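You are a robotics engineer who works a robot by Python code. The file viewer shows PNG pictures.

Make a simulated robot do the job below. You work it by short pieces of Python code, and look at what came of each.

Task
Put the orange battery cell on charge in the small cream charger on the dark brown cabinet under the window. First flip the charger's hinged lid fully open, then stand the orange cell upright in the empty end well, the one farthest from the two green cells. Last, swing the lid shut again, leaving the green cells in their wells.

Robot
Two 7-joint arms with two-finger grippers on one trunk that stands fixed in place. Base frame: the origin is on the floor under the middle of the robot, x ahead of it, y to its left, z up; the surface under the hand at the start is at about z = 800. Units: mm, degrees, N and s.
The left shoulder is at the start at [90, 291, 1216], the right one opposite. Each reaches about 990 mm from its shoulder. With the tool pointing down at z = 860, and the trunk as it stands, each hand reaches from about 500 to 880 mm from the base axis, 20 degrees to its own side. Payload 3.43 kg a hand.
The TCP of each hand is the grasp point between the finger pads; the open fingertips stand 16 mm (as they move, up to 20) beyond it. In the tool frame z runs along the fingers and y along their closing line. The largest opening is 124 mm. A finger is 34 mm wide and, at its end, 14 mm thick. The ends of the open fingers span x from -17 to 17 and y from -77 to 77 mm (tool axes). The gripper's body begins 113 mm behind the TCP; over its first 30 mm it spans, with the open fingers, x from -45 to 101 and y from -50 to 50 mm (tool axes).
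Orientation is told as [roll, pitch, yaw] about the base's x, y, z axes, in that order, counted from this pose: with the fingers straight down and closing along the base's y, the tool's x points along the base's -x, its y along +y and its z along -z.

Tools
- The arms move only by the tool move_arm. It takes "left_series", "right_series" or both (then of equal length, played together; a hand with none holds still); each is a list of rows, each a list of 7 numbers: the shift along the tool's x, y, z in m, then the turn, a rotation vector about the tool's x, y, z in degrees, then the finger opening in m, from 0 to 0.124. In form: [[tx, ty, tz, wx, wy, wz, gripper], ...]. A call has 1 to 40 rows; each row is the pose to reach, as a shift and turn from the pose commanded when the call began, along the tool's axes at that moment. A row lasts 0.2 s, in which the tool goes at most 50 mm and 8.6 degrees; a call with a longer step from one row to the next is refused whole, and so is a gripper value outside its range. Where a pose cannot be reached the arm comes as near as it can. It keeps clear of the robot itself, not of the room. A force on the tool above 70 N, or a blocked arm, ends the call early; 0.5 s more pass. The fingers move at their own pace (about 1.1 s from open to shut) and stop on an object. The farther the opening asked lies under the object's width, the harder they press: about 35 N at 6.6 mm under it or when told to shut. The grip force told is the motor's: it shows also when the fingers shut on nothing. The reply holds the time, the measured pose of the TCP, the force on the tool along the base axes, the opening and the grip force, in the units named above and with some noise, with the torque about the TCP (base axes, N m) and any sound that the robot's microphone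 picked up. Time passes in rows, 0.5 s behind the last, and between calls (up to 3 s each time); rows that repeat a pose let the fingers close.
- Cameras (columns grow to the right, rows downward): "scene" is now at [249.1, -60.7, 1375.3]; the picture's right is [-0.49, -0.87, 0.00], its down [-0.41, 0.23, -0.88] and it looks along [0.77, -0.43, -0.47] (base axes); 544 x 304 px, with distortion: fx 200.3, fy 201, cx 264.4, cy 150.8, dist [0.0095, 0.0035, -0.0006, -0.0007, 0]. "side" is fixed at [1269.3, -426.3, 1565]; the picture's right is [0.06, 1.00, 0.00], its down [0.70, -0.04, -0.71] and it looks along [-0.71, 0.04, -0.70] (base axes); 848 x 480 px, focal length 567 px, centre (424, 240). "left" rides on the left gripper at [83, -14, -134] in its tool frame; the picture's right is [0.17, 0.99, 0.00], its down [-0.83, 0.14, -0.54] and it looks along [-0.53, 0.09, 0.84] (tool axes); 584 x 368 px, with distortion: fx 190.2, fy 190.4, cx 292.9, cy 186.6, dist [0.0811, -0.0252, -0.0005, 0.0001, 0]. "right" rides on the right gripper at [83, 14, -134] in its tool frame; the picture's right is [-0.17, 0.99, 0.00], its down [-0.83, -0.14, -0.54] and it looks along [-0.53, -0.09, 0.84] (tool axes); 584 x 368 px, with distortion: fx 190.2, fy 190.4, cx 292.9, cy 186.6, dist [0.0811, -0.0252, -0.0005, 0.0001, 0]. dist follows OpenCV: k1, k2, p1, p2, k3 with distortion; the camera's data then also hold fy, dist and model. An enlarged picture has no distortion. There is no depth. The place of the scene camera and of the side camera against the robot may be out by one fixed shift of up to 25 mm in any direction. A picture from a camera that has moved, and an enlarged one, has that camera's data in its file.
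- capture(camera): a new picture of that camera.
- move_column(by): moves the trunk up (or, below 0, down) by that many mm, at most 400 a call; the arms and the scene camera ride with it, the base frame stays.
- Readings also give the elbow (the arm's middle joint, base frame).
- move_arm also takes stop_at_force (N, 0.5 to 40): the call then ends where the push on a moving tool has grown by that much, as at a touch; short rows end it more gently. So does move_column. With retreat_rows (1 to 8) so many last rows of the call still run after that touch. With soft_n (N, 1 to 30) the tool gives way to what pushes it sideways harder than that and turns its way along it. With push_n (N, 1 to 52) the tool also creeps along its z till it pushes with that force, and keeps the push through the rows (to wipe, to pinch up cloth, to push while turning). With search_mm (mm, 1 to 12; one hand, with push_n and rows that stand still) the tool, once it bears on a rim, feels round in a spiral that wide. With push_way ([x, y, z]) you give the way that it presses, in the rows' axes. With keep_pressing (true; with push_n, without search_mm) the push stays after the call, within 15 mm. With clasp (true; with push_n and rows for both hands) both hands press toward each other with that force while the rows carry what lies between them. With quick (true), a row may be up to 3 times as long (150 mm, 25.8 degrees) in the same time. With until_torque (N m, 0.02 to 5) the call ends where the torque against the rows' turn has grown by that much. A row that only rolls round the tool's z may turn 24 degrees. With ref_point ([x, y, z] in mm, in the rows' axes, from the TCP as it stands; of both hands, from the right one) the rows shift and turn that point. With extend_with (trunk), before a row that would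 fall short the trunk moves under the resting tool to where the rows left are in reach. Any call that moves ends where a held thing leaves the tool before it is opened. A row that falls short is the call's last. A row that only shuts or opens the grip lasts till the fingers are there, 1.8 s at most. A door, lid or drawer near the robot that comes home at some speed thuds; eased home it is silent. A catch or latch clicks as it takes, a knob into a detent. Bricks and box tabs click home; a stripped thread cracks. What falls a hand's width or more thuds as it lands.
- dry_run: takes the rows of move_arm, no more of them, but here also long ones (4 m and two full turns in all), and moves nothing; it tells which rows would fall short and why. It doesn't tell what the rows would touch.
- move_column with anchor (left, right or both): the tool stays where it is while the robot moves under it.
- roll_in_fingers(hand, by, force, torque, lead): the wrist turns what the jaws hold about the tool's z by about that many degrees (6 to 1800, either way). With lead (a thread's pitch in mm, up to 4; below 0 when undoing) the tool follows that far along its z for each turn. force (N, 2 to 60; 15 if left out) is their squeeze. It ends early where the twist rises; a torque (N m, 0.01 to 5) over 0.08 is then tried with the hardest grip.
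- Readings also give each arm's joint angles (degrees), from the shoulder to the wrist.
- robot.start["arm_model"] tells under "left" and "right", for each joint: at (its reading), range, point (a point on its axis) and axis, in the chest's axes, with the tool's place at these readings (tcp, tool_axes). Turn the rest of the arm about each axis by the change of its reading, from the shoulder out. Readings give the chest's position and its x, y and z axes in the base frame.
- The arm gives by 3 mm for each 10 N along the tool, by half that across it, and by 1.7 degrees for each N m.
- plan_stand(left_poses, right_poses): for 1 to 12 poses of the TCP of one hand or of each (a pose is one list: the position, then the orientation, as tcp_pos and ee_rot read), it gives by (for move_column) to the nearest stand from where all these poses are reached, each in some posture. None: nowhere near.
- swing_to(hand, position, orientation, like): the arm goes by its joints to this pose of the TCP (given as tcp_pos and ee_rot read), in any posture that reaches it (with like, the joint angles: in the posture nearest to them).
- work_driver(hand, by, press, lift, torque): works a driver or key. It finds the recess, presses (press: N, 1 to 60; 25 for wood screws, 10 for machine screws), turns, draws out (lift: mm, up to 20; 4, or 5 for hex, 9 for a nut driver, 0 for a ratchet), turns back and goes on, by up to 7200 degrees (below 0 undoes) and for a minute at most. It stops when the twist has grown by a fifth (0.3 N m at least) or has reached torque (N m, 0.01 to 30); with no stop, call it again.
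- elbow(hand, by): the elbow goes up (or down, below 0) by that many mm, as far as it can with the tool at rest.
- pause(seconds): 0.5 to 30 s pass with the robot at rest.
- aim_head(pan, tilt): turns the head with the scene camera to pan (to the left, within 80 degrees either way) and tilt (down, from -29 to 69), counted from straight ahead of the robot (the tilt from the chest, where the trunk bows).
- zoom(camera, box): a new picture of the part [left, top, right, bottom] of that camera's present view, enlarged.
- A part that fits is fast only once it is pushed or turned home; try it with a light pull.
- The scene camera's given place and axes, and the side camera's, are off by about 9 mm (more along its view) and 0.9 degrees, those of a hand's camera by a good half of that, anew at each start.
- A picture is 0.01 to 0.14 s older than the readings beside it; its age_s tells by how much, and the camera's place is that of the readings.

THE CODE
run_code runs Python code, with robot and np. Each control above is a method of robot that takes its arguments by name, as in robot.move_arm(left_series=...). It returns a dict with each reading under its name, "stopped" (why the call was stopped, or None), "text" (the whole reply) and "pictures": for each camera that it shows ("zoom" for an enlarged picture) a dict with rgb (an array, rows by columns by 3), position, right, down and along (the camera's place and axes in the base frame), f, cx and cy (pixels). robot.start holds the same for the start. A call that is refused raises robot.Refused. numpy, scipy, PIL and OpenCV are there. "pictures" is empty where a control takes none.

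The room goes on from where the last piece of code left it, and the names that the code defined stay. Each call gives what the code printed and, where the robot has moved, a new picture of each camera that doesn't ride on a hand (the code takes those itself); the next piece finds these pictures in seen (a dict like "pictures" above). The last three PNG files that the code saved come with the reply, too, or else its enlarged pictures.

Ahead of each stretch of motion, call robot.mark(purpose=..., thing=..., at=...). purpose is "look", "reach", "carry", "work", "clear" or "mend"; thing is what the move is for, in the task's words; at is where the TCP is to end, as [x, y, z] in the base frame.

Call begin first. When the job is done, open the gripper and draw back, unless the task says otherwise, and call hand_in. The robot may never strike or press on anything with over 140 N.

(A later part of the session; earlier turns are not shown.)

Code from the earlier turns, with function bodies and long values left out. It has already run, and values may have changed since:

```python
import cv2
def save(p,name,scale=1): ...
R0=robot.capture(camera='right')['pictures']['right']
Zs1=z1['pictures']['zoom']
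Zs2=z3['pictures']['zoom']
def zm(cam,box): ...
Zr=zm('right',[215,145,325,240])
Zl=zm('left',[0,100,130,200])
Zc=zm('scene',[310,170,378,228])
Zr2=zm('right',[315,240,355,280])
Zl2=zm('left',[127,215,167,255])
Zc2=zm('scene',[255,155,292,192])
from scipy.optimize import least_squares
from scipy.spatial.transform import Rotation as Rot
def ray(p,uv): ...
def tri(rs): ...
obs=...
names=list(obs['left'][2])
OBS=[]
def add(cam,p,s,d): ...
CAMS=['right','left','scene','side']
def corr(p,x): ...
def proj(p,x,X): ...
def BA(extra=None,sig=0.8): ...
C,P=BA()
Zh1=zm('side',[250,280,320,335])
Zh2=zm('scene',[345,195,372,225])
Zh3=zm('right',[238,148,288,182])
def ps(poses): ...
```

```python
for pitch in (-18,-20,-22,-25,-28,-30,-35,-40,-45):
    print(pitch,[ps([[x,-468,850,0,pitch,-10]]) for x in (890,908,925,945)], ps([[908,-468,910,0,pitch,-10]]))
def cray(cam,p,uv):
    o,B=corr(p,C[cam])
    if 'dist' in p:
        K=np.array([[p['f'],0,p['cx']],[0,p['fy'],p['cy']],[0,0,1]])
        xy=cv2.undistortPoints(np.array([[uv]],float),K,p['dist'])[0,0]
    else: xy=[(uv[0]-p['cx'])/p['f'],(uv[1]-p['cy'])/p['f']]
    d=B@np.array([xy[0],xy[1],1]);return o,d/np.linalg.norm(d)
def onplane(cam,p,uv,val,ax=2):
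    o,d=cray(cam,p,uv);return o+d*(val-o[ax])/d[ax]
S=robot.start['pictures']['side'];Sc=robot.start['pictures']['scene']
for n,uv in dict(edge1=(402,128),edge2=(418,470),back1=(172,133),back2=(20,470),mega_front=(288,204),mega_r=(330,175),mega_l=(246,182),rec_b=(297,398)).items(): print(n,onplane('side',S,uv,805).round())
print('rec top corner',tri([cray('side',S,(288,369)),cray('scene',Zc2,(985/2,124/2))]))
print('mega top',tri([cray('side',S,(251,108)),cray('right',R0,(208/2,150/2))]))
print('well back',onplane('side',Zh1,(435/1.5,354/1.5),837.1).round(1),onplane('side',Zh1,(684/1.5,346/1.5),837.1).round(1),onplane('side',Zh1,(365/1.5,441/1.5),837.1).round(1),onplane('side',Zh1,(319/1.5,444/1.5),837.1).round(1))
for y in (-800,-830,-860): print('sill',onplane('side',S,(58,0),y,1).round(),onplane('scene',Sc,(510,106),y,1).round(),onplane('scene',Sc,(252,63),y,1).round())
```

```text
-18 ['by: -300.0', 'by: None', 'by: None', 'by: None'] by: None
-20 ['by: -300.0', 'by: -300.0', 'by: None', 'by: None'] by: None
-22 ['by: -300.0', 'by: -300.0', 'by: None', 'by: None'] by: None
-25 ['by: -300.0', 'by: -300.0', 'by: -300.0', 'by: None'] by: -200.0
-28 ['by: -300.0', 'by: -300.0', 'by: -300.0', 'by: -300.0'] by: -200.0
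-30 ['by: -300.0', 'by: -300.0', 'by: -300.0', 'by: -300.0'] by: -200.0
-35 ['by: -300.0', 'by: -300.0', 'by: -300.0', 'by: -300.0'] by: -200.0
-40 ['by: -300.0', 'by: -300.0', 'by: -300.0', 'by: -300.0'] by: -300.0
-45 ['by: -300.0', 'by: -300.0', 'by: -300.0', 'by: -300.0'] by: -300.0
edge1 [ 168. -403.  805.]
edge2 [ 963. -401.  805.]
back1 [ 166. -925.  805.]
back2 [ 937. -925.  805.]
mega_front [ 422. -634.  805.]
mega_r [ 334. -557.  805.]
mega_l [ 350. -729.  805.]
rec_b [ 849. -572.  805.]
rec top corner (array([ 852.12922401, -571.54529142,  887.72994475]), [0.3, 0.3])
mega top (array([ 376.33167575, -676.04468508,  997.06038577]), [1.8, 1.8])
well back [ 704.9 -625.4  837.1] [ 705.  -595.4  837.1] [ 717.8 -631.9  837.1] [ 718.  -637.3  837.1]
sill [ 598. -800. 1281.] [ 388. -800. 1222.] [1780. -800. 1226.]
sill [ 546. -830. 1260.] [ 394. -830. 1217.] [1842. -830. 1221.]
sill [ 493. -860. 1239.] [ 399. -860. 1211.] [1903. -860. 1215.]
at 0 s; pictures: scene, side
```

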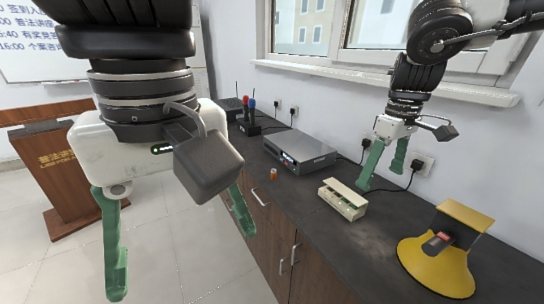

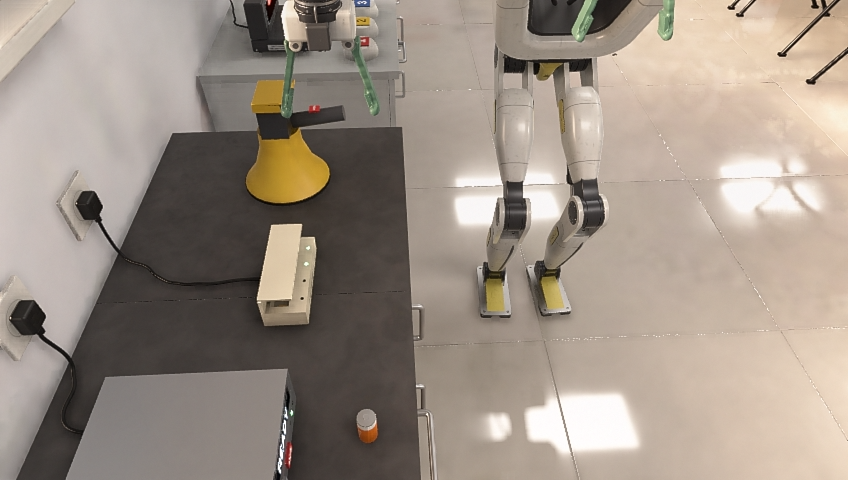

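```python
R00=np.diag([-1.,1,-1])
def Rm(rpy): return Rot.from_euler('xyz',rpy,degrees=True).as_matrix()@R00
def rpy(R): return Rot.from_matrix(R@R00).as_euler('xyz',degrees=True)
cur={'p':np.array(robot.start['right_tcp_pos'],float),'R':Rm(robot.start['right_ee_rot']),'g':124.}
def rows_from(poses):
    out=[]
    for p,R,g in poses:
        out.append(list(cur['R'].T@(np.array(p,float)-cur['p'])/1000)+list(Rot.from_matrix(cur['R'].T@R).as_rotvec(degrees=True))+[g/1000])
    return [[float(x) for x in r] for r in out]
for pose in ([908,-468,850,0,-30,-10],[908,-468,850,0,-40,-10],[908,-468,850,0,-50,-10],[690,-610,860,0,-30,-90],[660,-580,870,-45,0,0],[660,-650,930,-10,0,0]):
    print(pose,robot.dry_run(right_series=rows_from([(pose[:3],Rm(pose[3:]),60)]))['text'])
AM=robot.start['arm_model']['right']
def FK(q,chest_p,chest_ax):
    R=np.eye(3);t=np.zeros(3);pts=[]
    for i in range(7):
        pt=np.array(AM['point'][i]);ax=np.array(AM['axis'][i]);ax=ax/np.linalg.norm(ax)
        pts.append(R@pt+t)
        Ri=Rot.from_rotvec(ax*np.radians(q[i]-AM['at'][i])).as_matrix()
        t=t+R@(pt-Ri@pt);R=R@Ri
    Cx=np.array(chest_ax).T
    return Cx@(R@np.array(AM['tcp'])+t)+chest_p, Cx@R@np.array(AM['tool_axes']).T, np.array(pts)@Cx.T+chest_p
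print(FK(AM['at'],np.array(robot.start['chest position']),robot.start['chest axes']))
print('handle',tri([cray('side',S,(344,113)),cray('scene',Sc,(429,249))]))
```

```text
[908, -468, 850, 0, -30, -10] right hand would fall short: row 1 (row 1: joint 2 at its end (1 is at the shoulder); short by 74.0 mm and 4.0 degrees; another posture of the arm reaches the last pose; with extend_with the robot looks for a place from which the rows are in reach)
[908, -468, 850, 0, -40, -10] right hand would fall short: row 1 (row 1: joint 2 at its end (1 is at the shoulder); short by 17.0 mm and 1.0 degrees; another posture of the arm reaches the last pose; with extend_with the robot looks for a place from which the rows are in reach)
[908, -468, 850, 0, -50, -10] every row is in reach
[690, -610, 860, 0, -30, -90] right hand would fall short: row 1 (row 1: joint 5, 7 at its end (1 is at the shoulder); short by 129.0 mm and 40.0 degrees; another posture of the arm reaches the last pose; with extend_with the robot looks for a place from which the rows are in reach)
[660, -580, 870, -45, 0, 0] right hand would fall short: row 1 (row 1: joint 2, 5 at its end (1 is at the shoulder); short by 34.0 mm and 6.0 degrees; another posture of the arm reaches the last pose; with extend_with the robot looks for a place from which the rows are in reach)
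[660, -650, 930, -10, 0, 0] every row is in reach
(array([ 478.11672, -525.49366, 1063.62189]), array([[-1.00000845e+00,  6.44900000e-04,  2.22450000e-04],
       [ 7.22450000e-04,  9.99999900e-01, -2.27500000e-05],
       [-2.22450000e-04, -4.54000000e-05, -1.00000855e+00]]), array([[  90.64478, -216.504  , 1215.686  ],
       [  90.6298 , -291.404  , 1215.686  ],
       [ 114.6523 , -385.10792, 1278.59478],
       [ 202.14878, -597.0241 , 1423.6718 ],
       [ 454.51679, -492.98127, 1378.09653],
       [ 478.02976, -525.48808, 1308.58122],
       [ 477.99864, -525.48932, 1253.65148]]))
handle (array([ 334.69516983, -515.09870801,  955.5254433 ]), [0.9, 0.9])
at 0 s; pictures: scene, side
```

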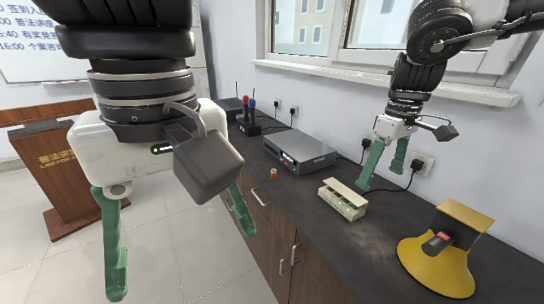

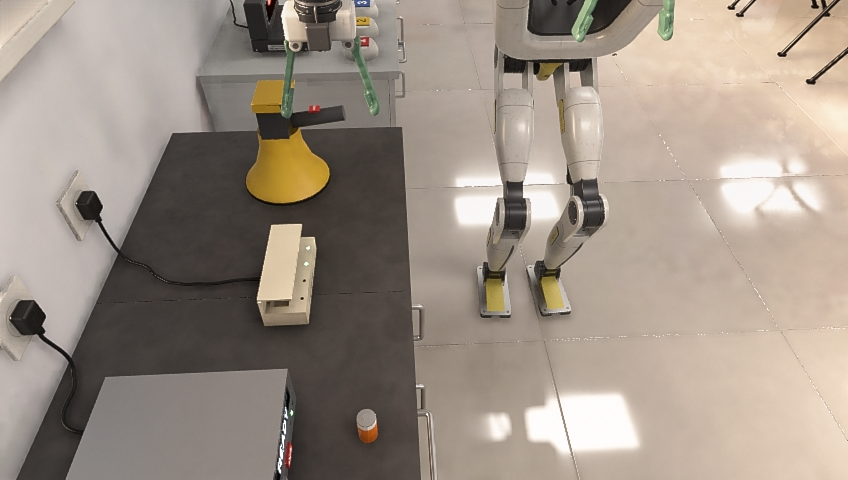

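```python
CH=(np.array(robot.start['chest position']),np.array(robot.start['chest axes']))
LO,HI=np.array(AM['range']).T
def IK(p,R,q0,ch=None,w=0.002,mid=0.0):
    ch=ch or CH
    def f(q):
        t,Rr,_=FK(q,*ch)
        m=np.minimum(q-LO,HI-q)
        return np.r_[t-p,Rot.from_matrix(Rr@R.T).as_rotvec(degrees=True)*4,w*(q-q0),mid*np.maximum(0,25-m)]
    s=least_squares(f,np.clip(q0,LO+1,HI-1),bounds=(LO,HI),max_nfev=60)
    return s.x,np.linalg.norm(s.fun[:6])
rng=np.random.default_rng(0)
import time;t0=time.time()
for pose in ([908,-468,850,0,-25,-10],[908,-468,850,0,-30,-10],[908,-468,850,0,-35,-10],[690,-610,860,0,-30,-90],[690,-610,860,0,-30,-60],[690,-610,860,0,-30,0],[660,-580,870,-45,0,0],[660,-650,930,-10,0,0]):
    print(pose);sol=[]
    for k in range(10):
        q,e=IK(np.array(pose[:3]),Rm(pose[3:]),rng.uniform(LO,HI)*0.8)
        sol.append((e,q))
    for e,q in sorted(sol,key=lambda s:s[0])[:6]:
        if e<25: print('  ',round(e,1),q.round(),FK(q,*CH)[2][3].round())
print(time.time()-t0)
```

```text
[908, -468, 850, 0, -25, -10]
   3.0 [106.  12.   5.  10.  -0. -59.  -3.] [ 460. -373. 1141.]
   3.0 [106.  12.   5.  10.  -0. -59.  -3.] [ 460. -373. 1141.]
   3.0 [106.  12.   5.  10.   0. -59.  -3.] [ 460. -373. 1141.]
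   3.0 [106.  12.   5.  10.   0. -59.  -3.] [ 460. -373. 1141.]
   11.7 [ 117.   13. -147.   12.  -32.   37.  139.] [ 466. -359. 1155.]
[908, -468, 850, 0, -30, -10]
   0.0 [ 118.   14. -141.   14.  -34.   31.  134.] [ 466. -364. 1159.]
   0.0 [ 116.   13.  147.   10.   34.   33. -140.] [ 457. -394. 1147.]
   0.0 [ 97.   7.  16.  28.  17. -61. -24.] [ 448. -347. 1082.]
   0.0 [105.  18. -21.  14. -34. -48.  39.] [ 452. -400. 1132.]
   0.0 [ 95.  13.   3.  30. -10. -63.   8.] [ 438. -380. 1073.]
   0.0 [104.  18. -19.  16. -33. -49.  38.] [ 451. -401. 1129.]
[908, -468, 850, 0, -35, -10]
   0.0 [ 94.  20. -15.  34. -33. -53.  40.] [ 424. -418. 1069.]
   0.0 [ 98.  23. -28.  30. -40. -45.  53.] [ 431. -427. 1093.]
   0.0 [102.  24. -40.  27. -44. -38.  63.] [ 437. -428. 1112.]
   0.0 [ 98.  23. -28.  30. -40. -45.  54.] [ 431. -427. 1094.]
   0.0 [ 90.  17.  -3.  38. -22. -59.  24.] [ 420. -399. 1046.]
   0.0 [ 89.   7.  13.  41.   8. -63. -14.] [ 427. -348. 1035.]
[690, -610, 860, 0, -30, -90]
   0.0 [  77.   31.  -24.   67.   29. -106.   59.] [ 350. -476.  997.]
   0.0 [  75.   28.   -8.   69.  -12. -106.   89.] [ 346. -468.  986.]
   0.0 [  77.   31.  -23.   67.   27. -106.   61.] [ 349. -476.  996.]
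   0.0 [ 128.   32. -125.   50.  -77.   -4. -161.] [ 430. -475. 1230.]
   0.0 [ -53.  147.   58.   49.  -79.   -7. -162.] [ 429. -478. 1224.]
   0.0 [  77.   31.  -22.   67.   26. -106.   61.] [ 348. -476.  996.]
[690, -610, 860, 0, -30, -60]
   0.0 [108.  51. -75.  70. -82. -39. 164.] [ 350. -571. 1156.]
   0.0 [ 89.  -3.  38.  69.  84. -43. -65.] [ 427. -293. 1025.]
   0.0 [ -33.  147.   18.   80.  -43.    0. -164.] [ 402. -493. 1324.]
   0.0 [104.  50. -67.  69. -84. -43. 162.] [ 348. -569. 1141.]
   0.0 [109.  51. -77.  70. -81. -38. 164.] [ 350. -572. 1159.]
   0.0 [ 69.  29. -14.  78.  50. -98.  11.] [ 316. -472.  960.]
[690, -610, 860, 0, -30, 0]
   0.0 [ 70.  45.   4.  70. -84. -46.  69.] [ 279. -566. 1020.]
   0.0 [145.  18. 141.  81.  41.  -1. 167.] [ 433. -429. 1329.]
   0.0 [108.  69. -83.  79. -53.  -8.  97.] [ 255. -639. 1178.]
   0.0 [ 89.  66. -53.  77. -62. -16.  89.] [ 252. -632. 1133.]
   0.0 [ 70.  45.   4.  70. -84. -46.  69.] [ 279. -566. 1020.]
   0.0 [ 71.   9.  38.  84.  16. -96. -55.] [ 345. -371.  936.]
[660, -580, 870, -45, 0, 0]
   0.0 [  71.   30.  -18.   79.  -27. -114.   21.] [ 325. -477.  971.]
   0.0 [  71.   28.  -13.   78.  -37. -115.   28.] [ 330. -466.  968.]
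   0.0 [  91.  -14.   42.   66.   81.   -8. -123.] [ 425. -221. 1036.]
   0.0 [  71.   29.  -15.   78.  -33. -114.   26.] [ 328. -470.  969.]
   0.0 [  89.  -12.   38.   65.   84.  -12. -121.] [ 422. -231. 1027.]
   0.0 [  72.   34.  -28.   81.   -6. -113.    8.] [ 320. -495.  981.]
[660, -650, 930, -10, 0, 0]
   0.0 [148.  15. 141.  65.  28.  44. 172.] [ 433. -410. 1349.]
   0.0 [ 129.   11.   97.   45.   80.   16. -148.] [ 461. -396. 1252.]
   0.0 [ 135.   43. -120.   43.  -82.   12.   90.] [ 388. -532. 1268.]
   0.0 [-31. 144.  19.  58. -55.  36. 112.] [ 389. -508. 1330.]
   0.0 [-33. 143.  25.  56. -61.  33. 107.] [ 388. -515. 1320.]
   6.0 [  82.   28.   11.   66.    0. -115.  -28.] [ 367. -476. 1018.]
6.452081680297852
at 0 s; pictures: none, as the robot has not moved
```

```python
def IK3(p,R,q3,q0):
    def f(v):
        q=np.r_[v[:2],q3,v[2:]]
        t,Rr,_=FK(q,*CH)
        return np.r_[t-p,Rot.from_matrix(Rr@R.T).as_rotvec(degrees=True)*4]
    s=least_squares(f,np.r_[q0[:2],q0[3:]],method='lm',max_nfev=200)
    return np.r_[s.x[:2],q3,s.x[2:]],np.linalg.norm(s.fun)
np.set_printoptions(suppress=True,linewidth=160)
for pose in ([665,-580,870,-40,0,0],[665,-650,920,0,0,0],[908,-468,850,0,-33,-12],[690,-600,860,0,-33,-90]):
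    print(pose);q=np.array([140,40,-160,60,-30,20,120.])
    out=[]
    for rngq in (range(-160,-341,-20),range(-140,-19,20)):
        q=np.array([140,40,-160,60,-30,20,120.])
        for q3 in rngq:
            q,e=IK3(np.array(pose[:3]),Rm(pose[3:]),q3,q)
            out.append((q3,q,e))
    for q3,q,e in sorted(out,key=lambda s:s[0]):
        qw=(q+180)%360-180
        print('  ',round(e,1),qw.round(),FK(q,*CH)[2][3].round(),'margin',np.minimum(qw-LO,HI-qw)[:6].min().round())
```

```text
[665, -580, 870, -40, 0, 0]
   0.0 [  88.   -3.   20.   57.   96.  -33. -118.] [ 424. -285. 1021.] margin -12.0
   0.0 [  92.  -10.   40.   63.   86.  -15. -123.] [ 433. -242. 1044.] margin -2.0
   0.0 [  99.  -16.   60.   67.   74.    0. -131.] [ 444. -209. 1082.] margin 7.0
   0.0 [ 108.  -20.   80.   72.   60.   12. -140.] [ 453. -188. 1130.] margin 3.0
   0.0 [ 118.  -21.  100.   76.   44.   21. -151.] [ 460. -183. 1182.] margin 2.0
   0.0 [ 128.  -19.  120.   78.   24.   27. -164.] [ 464. -196. 1235.] margin 4.0
   0.0 [ 136.  -12.  140.   80.    2.   29. -179.] [ 466. -229. 1282.] margin 7.0
   0.0 [141.  -3. 160.  79. -23.  27. 165.] [ 465. -284. 1311.] margin -13.0
   0.0 [ 142.    9. -180.   75.  -46.   20.  150.] [ 459. -348. 1315.] margin -33.0
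   0.0 [ 139.   19. -160.   71.  -64.    9.  137.] [ 451. -406. 1294.] margin -13.0
   0.0 [ 134.   27. -140.   66.  -78.   -4.  128.] [ 441. -447. 1262.] margin 6.0
   0.0 [ 127.   32. -120.   62.  -88.  -18.  122.] [ 432. -472. 1225.] margin -4.0
   0.0 [ 119.   34. -100.   58.  -96.  -32.  118.] [ 425. -483. 1188.] margin -12.0
   0.0 [ 111.   34.  -80.   53. -103.  -47.  116.] [ 420. -483. 1154.] margin -19.0
   0.0 [ 104.   32.  -60.   47. -112.  -63.  115.] [ 420. -471. 1123.] margin -28.0
   0.0 [ 100.   26.  -40.   37. -123.  -82.  119.] [ 428. -445. 1105.] margin -39.0
   0.0 [ 105.   19.  -20.   11. -134. -111.  125.] [ 450. -406. 1134.] margin -50.0
[665, -650, 920, 0, 0, 0]
   0.0 [ 122.   26.   20.   -4.   77.  -70. -103.] [ 431. -472. 1244.] margin -6.0
   7.2 [ 124.   28.   40.   -5.   84.  -49. -110.] [ 418. -492. 1252.] margin -7.0
   9.5 [ 124.   28.   60.    2.   90.  -29. -120.] [ 418. -495. 1239.] margin -6.0
   9.2 [ 124.   27.   80.    9.   91.   -9. -126.] [ 418. -496. 1233.] margin -7.0
   7.1 [ 127.   27.  100.   15.   89.   12. -132.] [ 418. -495. 1234.] margin -5.0
   2.7 [ 130.   28.  120.   22.   82.   33. -141.] [ 418. -495. 1242.] margin 2.0
   0.0 [ 141.   24.  140.   47.   52.   50. -171.] [ 423. -468. 1301.] margin 7.0
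   0.0 [149.  27. 160.  57.  12.  55. 157.] [ 406. -478. 1337.] margin -13.0
   0.0 [ 149.   33. -180.   56.  -25.   54.  129.] [ 394. -501. 1331.] margin -33.0
   0.0 [ 143.   37. -160.   47.  -53.   50.  106.] [ 396. -513. 1300.] margin -13.0
   0.0 [ 134.   36. -140.   30.  -75.   42.   85.] [ 411. -502. 1257.] margin 7.0
   4.5 [ 129.   36. -120.   18.  -86.   26.   72.] [ 420. -493. 1236.] margin -2.0
   7.7 [ 126.   37. -100.   13.  -90.    8.   67.] [ 418. -495. 1233.] margin -6.0
   9.3 [125.  37. -80.   8. -91. -11.  62.] [ 418. -496. 1233.] margin -7.0
   9.5 [124.  36. -60.   1. -90. -31.  55.] [ 418. -495. 1241.] margin -6.0
   6.3 [127.  34. -40. -11. -80. -52.  41.] [ 417. -492. 1264.] margin -13.0
   0.0 [122.  38. -20.  -5. -77. -69.  39.] [ 403. -517. 1245.] margin -7.0
[908, -468, 850, 0, -33, -12]
   0.0 [ 95.   4.  20.  34.  25. -59. -31.] [ 445. -330. 1066.] margin 27.0
   0.0 [103.   2.  40.  23.  40. -44. -56.] [ 462. -324. 1115.] margin 21.0
   0.0 [111.   5.  60.  11.  46. -26. -70.] [ 467. -353. 1154.] margin 9.0
   2.1 [113.   7.  80.   9.  48. -12. -85.] [ 465. -371. 1161.] margin 7.0
   1.6 [ 115.    8.  100.   11.   48.    2. -101.] [ 463. -376. 1161.] margin 9.0
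   0.0 [ 118.    6.  120.   21.   43.   12. -120.] [ 468. -359. 1170.] margin 19.0
   0.0 [ 123.    5.  140.   30.   31.   19. -140.] [ 472. -349. 1193.] margin 7.0
   0.0 [ 126.    8.  160.   36.   16.   23. -161.] [ 471. -357. 1212.] margin -13.0
   0.0 [ 128.   12. -180.   38.   -1.   24.  179.] [ 468. -374. 1219.] margin -33.0
   0.0 [ 126.   17. -160.   36.  -17.   23.  159.] [ 464. -391. 1211.] margin -13.0
   0.0 [ 123.   19. -140.   31.  -31.   19.  140.] [ 461. -398. 1193.] margin 7.0
   0.0 [ 118.   19. -120.   22.  -42.   12.  121.] [ 462. -389. 1172.] margin 20.0
   1.3 [ 115.   16. -100.   11.  -48.    4.  103.] [ 465. -368. 1160.] margin 9.0
   2.2 [113.  17. -80.   9. -49.  -9.  88.] [ 464. -373. 1161.] margin 7.0
   0.5 [112.  17. -60.   7. -46. -21.  72.] [ 463. -378. 1161.] margin 5.0
   0.0 [105.  21. -40.  20. -43. -38.  62.] [ 448. -411. 1130.] margin 18.0
   0.0 [ 98.  20. -20.  28. -35. -51.  45.] [ 435. -414. 1092.] margin 26.0
[690, -600, 860, 0, -33, -90]
   0.0 [ 94.   3.  20.  42.  92. -42. -21.] [ 443. -324. 1061.] margin -8.0
   0.0 [ 98.  -2.  40.  47.  86. -23. -28.] [ 451. -297. 1078.] margin -2.0
   0.0 [103.  -7.  60.  52.  78.  -6. -35.] [ 460. -272. 1106.] margin 6.0
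   0.0 [111. -10.  80.  58.  67.   9. -45.] [ 468. -254. 1143.] margin 13.0
   0.0 [119. -11. 100.  63.  52.  21. -58.] [ 473. -246. 1188.] margin 12.0
   0.0 [128. -10. 120.  68.  32.  29. -73.] [ 474. -254. 1235.] margin 13.0
   0.0 [135.  -5. 140.  70.   8.  33. -90.] [ 472. -281. 1277.] margin 7.0
   0.0 [ 140.    4.  160.   70.  -17.   32. -109.] [ 466. -326. 1300.] margin -13.0
   0.0 [ 140.   13. -180.   66.  -41.   26. -126.] [ 458. -378. 1299.] margin -33.0
   0.0 [ 137.   21. -160.   60.  -59.   16. -141.] [ 449. -422. 1278.] margin -13.0
   0.0 [ 132.   28. -140.   55.  -72.    3. -152.] [ 440. -452. 1250.] margin 7.0
   0.0 [ 126.   32. -120.   50.  -81.  -11. -160.] [ 433. -470. 1220.] margin 3.0
   0.0 [ 119.   34. -100.   46.  -87.  -26. -166.] [ 427. -480. 1191.] margin -3.0
   0.0 [ 113.   34.  -80.   42.  -92.  -41. -171.] [ 422. -482. 1164.] margin -8.0
   0.0 [ 107.   33.  -60.   39.  -96.  -58. -175.] [ 420. -479. 1140.] margin -12.0
   0.0 [ 102.   31.  -40.   36.  -98.  -75. -180.] [ 418. -471. 1118.] margin -14.0
   0.0 [  98.   28.  -20.   34. -100.  -92.  175.] [ 417. -460. 1098.] margin -16.0
at 0 s; pictures: none, as the robot has not moved
```

```python
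FL=np.diag([-1.,-1,1])
def Rlid(th): return Rm([-th,0,0])@FL
def Rcell(tilt,yaw): return Rm([0,-tilt,yaw])@FL
q0=np.array(AM['at'])
for p,th,q3 in (([665,-510,960],40,120),([665,-510,960],40,100),([665,-510,960],40,135),([665,-480,1000],40,125)):
    q,e=IK3(np.array(p),Rlid(th),q3,np.array([128,-19,120,78,24,27,16.]))
    print(p,q.round(1),e,rpy(Rlid(th)))
    a=cur['p'];b=np.array(p)
    for s in np.linspace(0,1,11):
        t,R,pts=FK(q0+(q-q0)*s,*CH)
        u=np.clip((t-a)@(b-a)/((b-a)@(b-a)),0,1)
        print('  ',t.round(),R[:,2].round(2),'el',pts[3].round(),'wr',pts[5].round(),round(np.linalg.norm(t-a-u*(b-a))))
```

```text
[665, -510, 960] [138.  -27.9 120.   85.5  28.7  32.9  16.1] 3.291933700083992e-13 [ 40.   0. 180.]
   [ 478. -525. 1064.] [ 0. -0. -1.] el [ 202. -597. 1424.] wr [ 478. -525. 1309.] 1
   [ 563. -473. 1192.] [ 0.48  0.36 -0.8 ] el [ 139. -646. 1360.] wr [ 446. -561. 1388.] 161
   [ 567. -469. 1382.] [ 0.76  0.59 -0.28] el [ 110. -673. 1272.] wr [ 381. -613. 1450.] 335
   [ 471. -530. 1555.] [0.71 0.61 0.35] el [ 123. -674. 1179.] wr [ 298. -680. 1469.] 492
   [ 309. -645. 1633.] [0.35 0.43 0.83] el [ 174. -650. 1100.] wr [ 224. -750. 1428.] 605
   [ 157. -782. 1575.] [-0.15  0.09  0.98] el [ 253. -601. 1053.] wr [ 194. -804. 1334.] 656
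   [  93. -893. 1406.] [-0.56 -0.29  0.77] el [ 342. -530. 1046.] wr [ 230. -821. 1216.] 633
   [ 155. -934. 1197.] [-0.72 -0.61  0.33] el [ 419. -442. 1080.] wr [ 332. -786. 1117.] 538
   [ 319. -879. 1030.] [-0.61 -0.77 -0.16] el [ 467. -342. 1146.] wr [ 469. -690. 1070.] 390
   [ 516. -728.  952.] [-0.32 -0.77 -0.55] el [ 473. -237. 1224.] wr [ 594. -539. 1086.] 224
   [ 665. -510.  960.] [ 0.   -0.64 -0.77] el [ 435. -136. 1295.] wr [ 665. -353. 1148.] 0
[665, -510, 960] [127.6 -30.3 100.   82.8  48.2  27.5  27.1] 2.785946770320889e-13 [ 40.   0. 180.]
   [ 478. -525. 1064.] [ 0. -0. -1.] el [ 202. -597. 1424.] wr [ 478. -525. 1309.] 1
   [ 568. -477. 1174.] [ 0.47  0.36 -0.81] el [ 142. -647. 1356.] wr [ 452. -565. 1371.] 147
   [ 590. -475. 1350.] [ 0.76  0.58 -0.29] el [ 114. -673. 1266.] wr [ 404. -618. 1421.] 311
   [ 521. -537. 1520.] [0.73 0.59 0.34] el [ 125. -673. 1171.] wr [ 341. -682. 1437.] 458
   [ 386. -654. 1608.] [0.41 0.38 0.83] el [ 173. -647. 1089.] wr [ 285. -746. 1405.] 567
   [ 252. -792. 1573.] [-0.04  0.01  1.  ] el [ 247. -595. 1035.] wr [ 263. -795. 1328.] 618
   [ 188. -904. 1427.] [-0.43 -0.39  0.81] el [ 332. -521. 1020.] wr [ 294. -809. 1228.] 600
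   [ 232. -944. 1231.] [-0.6  -0.7   0.38] el [ 407. -431. 1044.] wr [ 379. -772. 1138.] 515
   [ 369. -887. 1062.] [-0.52 -0.85 -0.12] el [ 457. -329. 1100.] wr [ 495. -679. 1090.] 378
   [ 538. -732.  970.] [-0.27 -0.81 -0.52] el [ 469. -225. 1172.] wr [ 603. -533. 1097.] 220
   [ 665. -510.  960.] [ 0.   -0.64 -0.77] el [ 438. -125. 1242.] wr [ 665. -353. 1148.] 0
[665, -510, 960] [144.9 -23.8 135.   86.7  11.8  35.1   6.5] 4.580877413253457e-13 [ 40.   0. 180.]
   [ 478. -525. 1064.] [ 0. -0. -1.] el [ 202. -597. 1424.] wr [ 478. -525. 1309.] 1
   [ 559. -471. 1204.] [ 0.49  0.35 -0.8 ] el [ 137. -645. 1363.] wr [ 440. -557. 1401.] 171
   [ 551. -467. 1403.] [ 0.77  0.58 -0.28] el [ 107. -672. 1279.] wr [ 363. -608. 1472.] 352
   [ 436. -525. 1576.] [0.7  0.62 0.35] el [ 119. -676. 1189.] wr [ 263. -677. 1491.] 514
   [ 255. -637. 1643.] [0.33 0.46 0.83] el [ 171. -655. 1113.] wr [ 175. -750. 1441.] 631
   [  93. -770. 1570.] [-0.19  0.15  0.97] el [ 251. -610. 1068.] wr [ 140. -807. 1332.] 681
   [  30. -879. 1386.] [-0.62 -0.22  0.76] el [ 342. -544. 1066.] wr [ 181. -826. 1201.] 656
   [ 103. -922. 1169.] [-0.79 -0.53  0.31] el [ 420. -459. 1105.] wr [ 296. -791. 1094.] 556
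   [ 285. -870. 1003.] [-0.67 -0.72 -0.19] el [ 468. -362. 1176.] wr [ 449. -695. 1049.] 401
   [ 500. -724.  937.] [-0.36 -0.75 -0.56] el [ 473. -259. 1259.] wr [ 587. -542. 1075.] 228
   [ 665. -510.  960.] [ 0.   -0.64 -0.77] el [ 433. -157. 1333.] wr [ 665. -353. 1148.] 0
[665, -480, 1000] [144.8 -30.3 125.   87.2  25.9  37.7  13.8] 2.342880962411741e-13 [ 40.   0. 180.]
   [ 478. -525. 1064.] [ 0. -0. -1.] el [ 202. -597. 1424.] wr [ 478. -525. 1309.] 1
   [ 561. -470. 1199.] [ 0.49  0.37 -0.79] el [ 137. -647. 1359.] wr [ 442. -560. 1393.] 161
   [ 557. -465. 1396.] [ 0.76  0.6  -0.26] el [ 109. -673. 1270.] wr [ 372. -613. 1458.] 346
   [ 447. -525. 1569.] [0.67 0.63 0.38] el [ 125. -674. 1176.] wr [ 282. -680. 1475.] 506
   [ 273. -640. 1636.] [0.28 0.45 0.85] el [ 182. -648. 1099.] wr [ 205. -751. 1428.] 619
   [ 120. -775. 1564.] [-0.24  0.12  0.96] el [ 266. -597. 1058.] wr [ 179. -804. 1327.] 663
   [  68. -881. 1384.] [-0.65 -0.26  0.72] el [ 357. -523. 1060.] wr [ 226. -818. 1208.] 630
   [ 148. -914. 1178.] [-0.78 -0.57  0.26] el [ 433. -432. 1105.] wr [ 340. -776. 1115.] 523
   [ 326. -851. 1027.] [-0.64 -0.73 -0.23] el [ 473. -329. 1179.] wr [ 483. -672. 1083.] 362
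   [ 525. -696.  973.] [-0.33 -0.74 -0.58] el [ 468. -222. 1262.] wr [ 606. -514. 1116.] 197
   [ 665. -480. 1000.] [ 0.   -0.64 -0.77] el [ 417. -120. 1331.] wr [ 665. -323. 1188.] 0
at 0 s; pictures: none, as the robot has not moved
```

```python
from scipy.optimize import minimize
PT=np.array(AM['point']);AX=np.array(AM['axis']);AX/=np.linalg.norm(AX,axis=1)[:,None];AT=np.array(AM['at'])
KK=[np.array([[0,-a[2],a[1]],[a[2],0,-a[0]],[-a[1],a[0],0]]) for a in AX];K2=[k@k for k in KK];I3=np.eye(3)
TCP0=np.array(AM['tcp']);TA=np.array(AM['tool_axes']).T
def FK(q,chest_p,chest_ax):
    R=I3;t=np.zeros(3);pts=[];a=np.radians(np.asarray(q)-AT);s=np.sin(a);c=1-np.cos(a)
    for i in range(7):
        w=R@PT[i]+t;pts.append(w)
        R=R@(I3+s[i]*KK[i]+c[i]*K2[i]);t=w-R@PT[i]
    Cx=np.asarray(chest_ax).T
    return Cx@(R@TCP0+t)+chest_p, Cx@R@TA, np.array(pts)@Cx.T+chest_p
def rerr(A,B):
    M=A@B.T;return np.array([M[2,1]-M[1,2],M[0,2]-M[2,0],M[1,0]-M[0,1]])/np.sqrt(max(1e-6,1+np.trace(M)))
def best(p,R,q0,ch):
    def eq(v):
        t,Rr,_=FK(v[:7],*ch);return np.r_[(t-p)/10,rerr(Rr,R)*30]
    s=minimize(lambda v:-v[7],np.r_[q0,-10],constraints=[{'type':'eq','fun':eq},{'type':'ineq','fun':lambda v:np.r_[v[:7]-LO-v[7],HI-v[:7]-v[7]]}],method='SLSQP',options={'maxiter':100})
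    return s.x[:7],s.x[7],np.linalg.norm(eq(s.x))
qs=np.array([-30,140,20,60,-55,20,-40.])
for dx,dz in ((0,0),(10,-100),(15,-200),(20,-300)):
    ch=(CH[0]+[dx,0,dz],CH[1]);print('trunk',dz)
    for n,p,R in (('lid40',[665,-580,870],Rlid(40)),('lid30',[665,-583,868],Rlid(30)),('open',[665,-650,920],Rlid(5)),('cell35',[908,-468,850],Rcell(35,5)),('cell40',[908,-468,850],Rcell(40,5)),('cell45',[908,-468,850],Rcell(45,5)),('well35',[690,-600,860],Rcell(35,-90)),('well40',[690,-600,860],Rcell(40,-90)),('well40_75',[690,-600,860],Rcell(40,-75)),('well45_60',[690,-600,860],Rcell(45,-60))):
        q,m,e=best(np.array(p),R,qs,ch);print('  ',n,q.round(),round(m,1),round(e,2))
```

```text
trunk 0
   lid40 [-52. 149.  56.  62. -86. -15. -57.] -1.9 0.0
   lid30 [-49. 144.  57.  63. -81.  -8. -62.] 2.8 0.0
   open [-45. 141.  50.  36. -78.  27. -93.] 6.2 0.0
   cell35 [-60. 155.  54.  30. -30.  21. -66.] -7.9 0.0
   cell40 [-66. 148.  81.  36. -36.   5. -85.] -1.1 0.0
   cell45 [-63. 144.  68.  47. -24.   3. -74.] 2.9 0.0
   well35 [-58. 148.  69.  48. -85. -20.  18.] -0.7 0.0
   well40 [-59. 150.  70.  47. -87. -25.  21.] -2.6 0.0
   well40_75 [-54. 141.  62.  68. -78. -26.  17.] 5.6 0.0
   well45_60 [-53. 134.  61.  82. -71. -38.   8.] 13.1 0.0
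trunk -100
   lid40 [-36. 150.  43.  73. -87.  -4. -54.] -2.7 0.0
   lid30 [-33. 145.  44.  71. -82.   3. -60.] 1.6 0.0
   open [-31. 143.  34.  40. -80.  38. -93.] 3.6 0.0
   cell35 [-53. 148.  75.  38. -49.   9. -81.] -1.3 0.0
   cell40 [-58. 142.  87.  47. -48.  -2. -85.] 4.9 0.0
   cell45 [-57. 138.  80.  56. -38.  -3. -79.] 9.1 0.0
   well35 [-40. 148.  49.  61. -85.  -3.  25.] -1.1 0.0
   well40 [-41. 150.  49.  61. -87.  -7.  28.] -2.9 0.0
   well40_75 [-35. 143.  46.  77. -80. -14.  22.] 4.3 0.0
   well45_60 [-32. 136.  44.  91. -73. -26.  15.] 10.8 0.0
trunk -200
   lid40 [-24. 152.  37.  74. -89.   5. -59.] -5.2 0.0
   lid30 [-22. 149.  37.  71. -86.  12. -65.] -1.7 0.0
   open [-21. 153.   4.  42. -70.  65. -88.] -6.3 0.0
   cell35 [-43. 149.  69.  39. -55.  15. -79.] -2.2 0.0
   cell40 [-48. 142.  85.  48. -56.   1. -83.] 4.8 0.0
   cell45 [-51. 137.  89.  57. -51.  -5. -82.] 9.9 0.0
   well35 [-28. 151.  41.  62. -88.   6.  21.] -4.0 0.0
   well40 [-29. 152.  41.  63. -89.   2.  24.] -5.4 0.0
   well40_75 [-22. 145.  40.  79. -82.  -5.  20.] 1.7 0.0
   well45_60 [-18. 139.  38.  93. -76. -16.  13.] 8.2 0.0
trunk -300
   lid40 [-15. 156.  34.  68. -93.  12. -69.] -9.2 0.0
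   lid30 [-14. 154.  33.  63. -91.  20. -75.] -7.0 0.0
   open [ -36.  157.  -48.    7.  -69.  125. -102.] -10.3 0.0
   cell35 [-29. 155.  44.  38. -49.  34. -66.] -7.8 0.0
   cell40 [-36. 147.  75.  42. -61.  11. -81.] 0.3 0.0
   cell45 [-40. 140.  86.  52. -60.   0. -82.] 6.8 0.0
   well35 [-20. 156.  36.  54. -93.  14.  11.] -8.7 0.0
   well40 [-21. 156.  36.  57. -93.   9.  15.] -9.4 0.0
   well40_75 [-13. 149.  37.  75. -86.   3.  12.] -1.9 0.0
   well45_60 [ -7. 142.  35.  91. -79.  -7.   8.] 5.0 0.0
at 0 s; pictures: none, as the robot has not moved
```

```python
qs=np.array([135,30,-135,60,-70,0,-50.])
for dx,dz in ((0,0),(5,-60)):
    ch=(CH[0]+[dx,0,dz],CH[1]);print('trunk',dz)
    for n,p,R in (('lid40',[665,-580,870],Rlid(40)),('lid35',[665,-583,868],Rlid(35)),('lid35pre',[665,-555,908],Rlid(35)),('open',[665,-650,920],Rlid(5)),('open_up',[665,-650,970],Rlid(5)),('cell28',[908,-468,850],Rcell(28,-12)),('cell30',[908,-468,850],Rcell(30,-12)),('cell33',[908,-468,850],Rcell(33,-12)),('well30',[690,-600,860],Rcell(30,-90)),('well30up',[690,-600,910],Rcell(30,-90)),('well30_80',[690,-600,860],Rcell(30,-80))):
        q,m,e=best(np.array(p),R,qs,ch);print('  ',n,q.round(),round(m,1),round(e,2))
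def simswing(qa,qb,n=11,show=True):
    a=FK(qa,*CH)[0];b=FK(qb,*CH)[0]
    for s in np.linspace(0,1,n):
        t,R,pts=FK(qa+(qb-qa)*s,*CH)
        u=np.clip((t-a)@(b-a)/((b-a)@(b-a)),0,1)
        print('  ',t.round(),R[:,2].round(2),'el',pts[3].round(),'wr',pts[5].round(),round(np.linalg.norm(t-a-u*(b-a))))
for p,R in (([665,-530,960],Rlid(35)),([600,-540,1060],Rlid(10)),([500,-540,1080],Rlid(0))):
    q,m,e=best(np.array(p),R,qs,CH);print(p,q.round(),m);simswing(q0,q)
```

```text
trunk 0
   lid40 [ 134.   27. -140.   66.  -77.   -4.  -51.] 6.5 0.0
   lid35 [ 135.   30. -139.   66.  -76.   -2.  -55.] 8.4 0.0
   lid35pre [ 140.   27. -141.   71.  -78.    2.  -51.] 6.1 0.0
   open [ 137.   39. -137.   40.  -74.   31.  -89.] 10.2 0.0
   open_up [ 142.   37. -141.   38.  -78.   35.  -92.] 6.2 0.0
   cell28 [ 116.   12. -157.   11.  -24.   41.  -28.] -10.2 0.0
   cell30 [ 117.   13. -142.   12.  -34.   32.  -44.] 4.8 0.0
   cell33 [ 119.   19. -125.   24.  -40.   14.  -54.] 22.2 0.0
   well30 [ 131.   30. -136.   54.  -73.    3.   25.] 11.0 0.0
   well30up [ 138.   30. -138.   57.  -75.    6.   25.] 8.5 0.0
   well30_80 [ 133.   35. -133.   63.  -70.   -4.   19.] 13.7 0.0
trunk -60
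   lid40 [ 142.   27. -143.   71.  -80.   -1.  -51.] 4.0 0.0
   lid35 [ 143.   30. -141.   71.  -78.    1.  -55.] 5.7 0.0
   lid35pre [ 148.   27. -143.   74.  -80.    6.  -52.] 3.7 0.0
   open [ 144.   38. -141.   41.  -78.   34.  -91.] 5.8 0.0
   open_up [ 147.   34. -146.   34.  -83.   41.  -98.] 0.5 0.0
   cell28 [ 123.   13. -138.   14.  -44.   33.  -51.] 9.0 0.0
   cell30 [ 125.   18. -126.   23.  -47.   19.  -57.] 21.0 0.0
   cell33 [ 125.   24. -116.   33.  -48.    7.  -59.] 31.0 0.0
   well30 [ 139.   31. -139.   59.  -76.    6.   26.] 8.0 0.0
   well30up [ 145.   30. -141.   60.  -78.    9.   24.] 5.6 0.0
   well30_80 [ 142.   36. -136.   68.  -73.   -1.   20.] 10.5 0.0
[665, -530, 960] [ 147.   24. -143.   74.  -80.    7.  -50.] 3.9008157429760684
   [ 478. -525. 1064.] [ 0. -0. -1.] el [ 202. -597. 1424.] wr [ 478. -525. 1309.] 0
   [ 442. -596. 1031.] [ 0.04  0.09 -0.99] el [ 144. -637. 1379.] wr [ 432. -619. 1275.] 86
   [ 412. -621.  969.] [ 0.06  0.21 -0.98] el [ 112. -664. 1315.] wr [ 398. -673. 1208.] 150
   [ 401. -603.  895.] [ 0.04  0.34 -0.94] el [ 110. -676. 1245.] wr [ 391. -686. 1125.] 200
   [ 410. -552.  829.] [-0.02  0.44 -0.9 ] el [ 140. -673. 1182.] wr [ 414. -659. 1049.] 240
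   [ 430. -489.  781.] [-0.11  0.47 -0.87] el [ 193. -656. 1140.] wr [ 456. -605.  996.] 273
   [ 456. -436.  756.] [-0.21  0.42 -0.88] el [ 261. -627. 1127.] wr [ 507. -539.  972.] 295
   [ 489. -409.  751.] [-0.27  0.27 -0.92] el [ 328. -587. 1145.] wr [ 555. -476.  978.] 293
   [ 536. -420.  773.] [-0.26  0.03 -0.97] el [ 385. -540. 1191.] wr [ 599. -427. 1010.] 251
   [ 599. -465.  837.] [-0.15 -0.27 -0.95] el [ 420. -488. 1260.] wr [ 637. -399. 1069.] 154
   [ 665. -530.  960.] [ 0.   -0.57 -0.82] el [ 428. -433. 1341.] wr [ 665. -389. 1161.] 0
[600, -540, 1060] [ 167.   42. -142.   83.  -81.   25.  -62.] 3.046437412340855
   [ 478. -525. 1064.] [ 0. -0. -1.] el [ 202. -597. 1424.] wr [ 478. -525. 1309.] 0
   [ 443. -589. 1051.] [ 0.06  0.09 -0.99] el [ 139. -632. 1391.] wr [ 430. -611. 1295.] 73
   [ 417. -613. 1012.] [ 0.1   0.21 -0.97] el [ 101. -657. 1338.] wr [ 393. -666. 1250.] 119
   [ 412. -602.  962.] [ 0.11  0.35 -0.93] el [  92. -672. 1278.] wr [ 384. -687. 1190.] 143
   [ 426. -563.  917.] [ 0.09  0.46 -0.88] el [ 113. -677. 1225.] wr [ 403. -677. 1133.] 160
   [ 454. -512.  888.] [ 0.04  0.53 -0.85] el [ 157. -671. 1191.] wr [ 444. -642. 1095.] 178
   [ 485. -465.  878.] [-0.04  0.53 -0.84] el [ 214. -656. 1184.] wr [ 494. -596. 1085.] 195
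   [ 516. -437.  886.] [-0.1   0.46 -0.88] el [ 270. -633. 1207.] wr [ 541. -549. 1103.] 199
   [ 549. -440.  914.] [-0.12  0.3  -0.95] el [ 313. -604. 1258.] wr [ 578. -513. 1146.] 175
   [ 580. -476.  968.] [-0.08  0.08 -0.99] el [ 332. -571. 1328.] wr [ 599. -495. 1212.] 111
   [ 600. -540. 1060.] [ 0.   -0.17 -0.98] el [ 322. -534. 1408.] wr [ 600. -497. 1301.] 0
[500, -540, 1080] [ 178.   60. -136.   99.  -92.   25.  -63.] -7.881111976446879
   [ 478. -525. 1064.] [ 0. -0. -1.] el [ 202. -597. 1424.] wr [ 478. -525. 1309.] 0
   [ 440. -586. 1066.] [ 0.05  0.05 -1.  ] el [ 137. -626. 1403.] wr [ 426. -599. 1311.] 72
   [ 408. -613. 1044.] [ 0.1   0.15 -0.98] el [  91. -649. 1362.] wr [ 384. -650. 1285.] 114
   [ 394. -610. 1010.] [ 0.12  0.26 -0.96] el [  71. -665. 1311.] wr [ 364. -675. 1244.] 131
   [ 399. -585.  976.] [ 0.12  0.37 -0.92] el [  77. -674. 1263.] wr [ 370. -675. 1202.] 132
   [ 418. -547.  955.] [ 0.09  0.45 -0.89] el [ 105. -677. 1228.] wr [ 396. -656. 1173.] 126
   [ 443. -510.  949.] [ 0.04  0.47 -0.88] el [ 146. -674. 1214.] wr [ 433. -625. 1165.] 121
   [ 466. -484.  959.] [-0.01  0.43 -0.9 ] el [ 190. -665. 1226.] wr [ 469. -591. 1180.] 113
   [ 486. -479.  983.] [-0.04  0.33 -0.94] el [ 224. -651. 1261.] wr [ 495. -561. 1214.] 93
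   [ 499. -498. 1023.] [-0.03  0.18 -0.98] el [ 239. -634. 1314.] wr [ 507. -542. 1264.] 54
   [ 500. -540. 1080.] [-0. -0. -1.] el [ 229. -614. 1376.] wr [ 500. -540. 1325.] 0
at 0 s; pictures: none, as the robot has not moved
```

```python
qs=np.array([-30,140,20,60,-55,20,-40.])
def Rlid(th,ph=0,yw=0): return Rot.from_euler('z',yw,degrees=True).as_matrix()@Rot.from_euler('x',-th,degrees=True).as_matrix()@Rm([0,-ph,0])@FL
for th in (30,35,40,45):
    print(th,[(ph,round(float(best(np.array([665,-582,868]),Rlid(th,ph),qs,CH)[1]),1)) for ph in (-20,-10,0,10,20,30,40)])
for t in (40,43,46,50):
    print('cell',t,[(yw,round(float(best(np.array([898,-468,850]),Rcell(t,yw),qs,CH)[1]),1)) for yw in (-10,0,10,20,30)])
    print('well',t,[(yw,round(float(best(np.array([686,-598,860]),Rcell(t,yw),qs,CH)[1]),1)) for yw in (-60,-65,-70,-75,-80,-85)])
def dry(poses): return robot.dry_run(right_series=rows_from(poses))['text']
for th,t,yw in ((30,44,-70),(35,42,-75),(40,40,-80)):
    seq=[([540,-524,1030],Rm([-10,0,0])@Rot.from_euler('z',-60,degrees=True).as_matrix(),60),([600,-524,990],Rm([-20,0,0])@Rot.from_euler('z',-120,degrees=True).as_matrix(),60),([665,-550,920],Rlid(th),40),([665,-565,875],Rlid(th),40),([665,-590,875],Rlid(th),40),([665,-650,930],Rlid(10),40),([665,-640,970],Rlid(10),40),([800,-520,960],Rcell(30,0),60),([870,-472,890],Rcell(t,8),60),([898,-468,850],Rcell(t,8),60),([880,-470,920],Rcell(t,8),60),([686,-598,920],Rcell(t,yw),60),([686,-598,860],Rcell(t,yw),60),([680,-570,930],Rcell(t,yw),60),([665,-640,970],Rlid(10),40),([665,-650,930],Rlid(10),40),([665,-590,875],Rlid(th),40),([665,-565,875],Rlid(th),40)]
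    print(th,t,yw,dry(seq))
```

```text
30 [(-20, -17.8), (-10, -7.8), (0, 2.8), (10, 10.4), (20, 17.7), (30, 24.1), (40, 28.6)]
35 [(-20, -18.3), (-10, -9.2), (0, 0.6), (10, 7.8), (20, 14.8), (30, 21.8), (40, 26.5)]
40 [(-20, -18.8), (-10, -11.0), (0, -1.7), (10, 5.0), (20, 11.6), (30, 19.3), (40, 24.2)]
45 [(-20, -19.1), (-10, -13.0), (0, -4.1), (10, 2.1), (20, 8.2), (30, 16.2), (40, 21.7)]
cell 40 [(-10, 0.1), (0, 1.6), (10, 1.4), (20, -1.2), (30, -6.4)]
well 40 [(-60, 14.2), (-65, 11.2), (-70, 8.4), (-75, 5.7), (-80, 3.0), (-85, 0.4)]
cell 43 [(-10, 1.8), (0, 3.5), (10, 3.6), (20, 1.8), (30, -3.4)]
well 43 [(-60, 13.5), (-65, 10.3), (-70, 7.4), (-75, 4.6), (-80, 1.9), (-85, -0.8)]
cell 46 [(-10, 3.1), (0, 4.7), (10, 5.0), (20, 3.6), (30, -1.0)]
well 46 [(-60, 12.8), (-65, 9.4), (-70, 6.3), (-75, 3.4), (-80, 0.7), (-85, -2.1)]
cell 50 [(-10, 4.2), (0, 5.8), (10, 6.1), (20, 4.8), (30, 0.7)]
well 50 [(-60, 11.4), (-65, 7.8), (-70, 4.6), (-75, 1.7), (-80, -1.1), (-85, -3.8)]
30 44 -70 right hand would fall short: row 9, 12 (row 9: joint 2 at its end (1 is at the shoulder); short by 91.0 mm and 292.0 degrees; another posture of the arm reaches the last pose; with extend_with the robot looks for a place from which the rows are in reach)
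35 42 -75 right hand would fall short: row 3, 9, 12, 18 (row 3: joint 2, 5 at its end (1 is at the shoulder); short by 50.0 mm and 32.0 degrees; another posture of the arm reaches the last pose; with extend_with the robot looks for a place from which the rows are in reach)
40 40 -80 right hand would fall short: row 3, 4, 5, 9, 12, 17, 18 (row 3: joint 2, 5 at its end (1 is at the shoulder); short by 62.0 mm and 41.0 degrees; another posture of the arm reaches the last pose; with extend_with the robot looks for a place from which the rows are in reach)
at 0 s; pictures: scene, side
```

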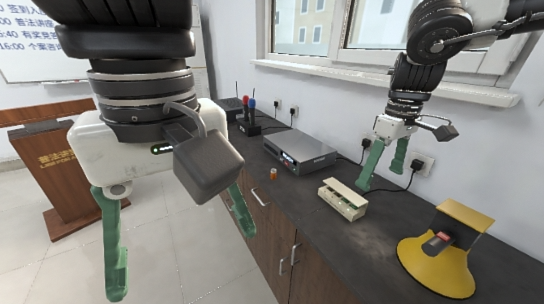

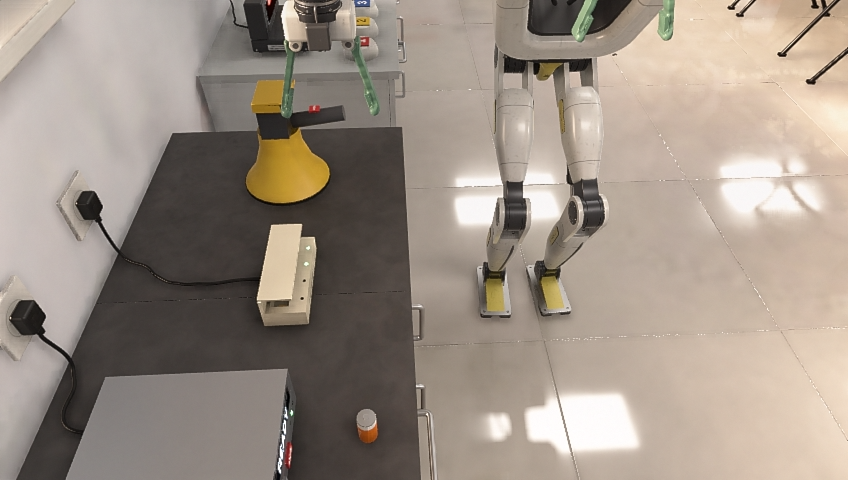

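```python
def rows_from(poses):
    out=[];prev=np.zeros(3)
    for p,R,g in poses:
        v=Rot.from_matrix(cur['R'].T@R).as_rotvec(degrees=True);n=np.linalg.norm(v)
        if n>1e-6:
            v2=v*(n-360)/n
            if np.linalg.norm(v2-prev)<np.linalg.norm(v-prev): v=v2
        prev=v
        out.append(list(cur['R'].T@(np.array(p,float)-cur['p'])/1000)+list(v)+[g/1000])
    return [[float(x) for x in r] for r in out]
Rz=lambda a:Rot.from_euler('z',a,degrees=True).as_matrix()
for th,ph,t,yw in ((35,15,46,-70),(40,15,44,-70),(40,15,42,-75),(40,10,40,-80),(45,20,38,-80),(45,15,40,-85)):
    seq=[([540,-524,1030],Rm([-10,-5,0])@Rz(-60),60),([600,-524,990],Rm([-20,-10,0])@Rz(-120),60),([660,-550,920],Rlid(th,ph),40),([660,-565,875],Rlid(th,ph),40),([660,-590,875],Rlid(th,ph),40),([660,-650,930],Rlid(10,ph),40),([660,-640,970],Rlid(10,ph),40),([800,-520,960],Rcell(35,0),60),([865,-472,890],Rcell(t,6),60),([898,-468,858],Rcell(t,6),60),([885,-470,900],Rcell(t,6),60),([780,-520,920],Rcell(t,yw/2),60),([686,-598,905],Rcell(t,yw),60),([686,-598,860],Rcell(t,yw),60),([670,-570,930],Rcell(t-5,yw),60),([660,-640,970],Rlid(10,ph),40),([660,-650,930],Rlid(10,ph),40),([660,-590,875],Rlid(th,ph),40),([660,-565,875],Rlid(th,ph),40)]
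    print(th,ph,t,yw,dry(seq))
```

```text
35 15 46 -70 every row is in reach
40 15 44 -70 every row is in reach
40 15 42 -75 every row is in reach
40 10 40 -80 every row is in reach
45 20 38 -80 every row is in reach
45 15 40 -85 every row is in reach
at 0 s; pictures: scene, side
```

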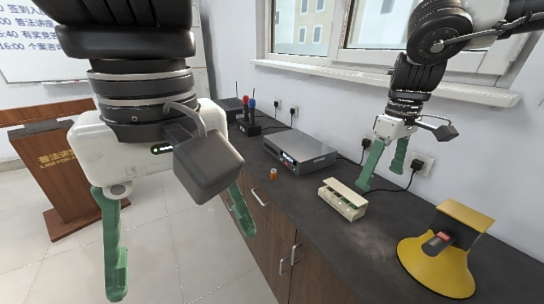

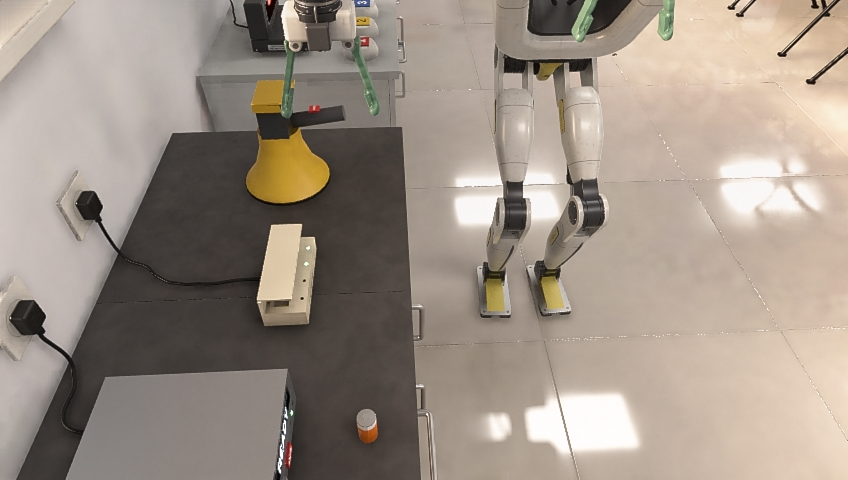

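```python
from scipy.interpolate import PchipInterpolator, CubicSpline
def plan(wps,vmax=35,wmax=7.5,nmin=4):
    W=np.array([[0,0,0,0,0,0,cur['g']/1000]]+rows_from(wps))
    d=np.maximum(np.linalg.norm(np.diff(W[:,:3],axis=0),axis=1)*1000/vmax,np.linalg.norm(np.diff(W[:,3:6],axis=0),axis=1)/wmax)+1e-3
    s=np.r_[0,np.cumsum(d)];f=PchipInterpolator(s,W)
    for n in range(max(nmin,int(s[-1])),41):
        k=np.arange(n)+.5;a=min(3.,n/2);v=np.minimum(1,np.minimum(k,n-k)/a);u=np.cumsum(v)/v.sum()
        Rw=f(u*s[-1]);A=np.vstack([W[0],Rw]);D=np.diff(A,axis=0)
        if np.linalg.norm(D[:,:3],axis=1).max()*1000<=min(49,vmax*1.15) and np.linalg.norm(D[:,3:6],axis=1).max()<=min(8.5,wmax*1.15): break
    Rw[:,6]=np.clip(Rw[:,6],0,.124)
    return Rw.tolist()
def show(r):
    print({k:r.get(k) for k in ('stopped','time','right_tcp_pos','right_ee_rot','right_ft_force','right_wrist_torque','right_width','right_gripper_force','right_joint angles','right_elbow','chest position')})
    print([l for l in r['text'].split('\n') if not l.startswith(('left_','right_','chest','time','trunk travel','head'))])
def go(wps=None,rows=None,vmax=35,wmax=7.5,nmin=4,**kw):
    global last
    rows=rows or plan(wps,vmax,wmax,nmin)
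    t=robot.dry_run(right_series=rows)['text']
    assert 'every row is in reach' in t,t
    r=robot.move_arm(right_series=rows,**kw);last=r
    e=np.array(rows[-1])
    if r['stopped']:
        cur['p']=np.array(r['right_tcp_pos']);cur['R']=Rm(r['right_ee_rot'])
    else:
        cur['p']=cur['p']+cur['R']@e[:3]*1000;cur['R']=cur['R']@Rot.from_rotvec(e[3:6],degrees=True).as_matrix()
    cur['g']=e[6]*1000
    print(len(rows),'rows; cmd',cur['p'].round(1),rpy(cur['R']).round(1));show(r);return r
PH=12
robot.mark(purpose='reach',thing="charger's hinged lid",at=[652,-545,915])
r=go([([545,-522,1035],Rm([-11,-5,0])@Rz(60),90),([605,-526,985],Rm([-25,-10,0])@Rz(120),55),([652,-545,915],Rlid(40,PH),34)])
print(r['pictures'].keys())
R1=robot.capture(camera='right')['pictures']['right'];save(R1,'a.png',2)
Z=zm('side',[230,200,370,340]);save(Z,'b.png',1.5)
```

```text
Traceback (most recent call last):
  File "code16", line 30, in <module>
    r=go([([545,-522,1035],Rm([-11,-5,0])@Rz(60),90),([605,-526,985],Rm([-25,-10,0])@Rz(120),55),([652,-545,915],Rlid(40,PH),34)])
  File "code16", line 19, in go
    assert 'every row is in reach' in t,t
           ^^^^^^^^^^^^^^^^^^^^^^^^^^^^
AssertionError: right hand would fall short: row 8, 9, 10, 11, 12, 13, 14, 15, 16, 17, 18, 19, 20, 21, 22, 23, 24, 25, 26 (row 8: joint 5, 7 at its end (1 is at the shoulder); short by 8.0 mm and 7.0 degrees; another posture of the arm reaches the last pose; with extend_with the robot looks for a place from which the rows are in reach)
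at 0 s; pictures: scene, side
```

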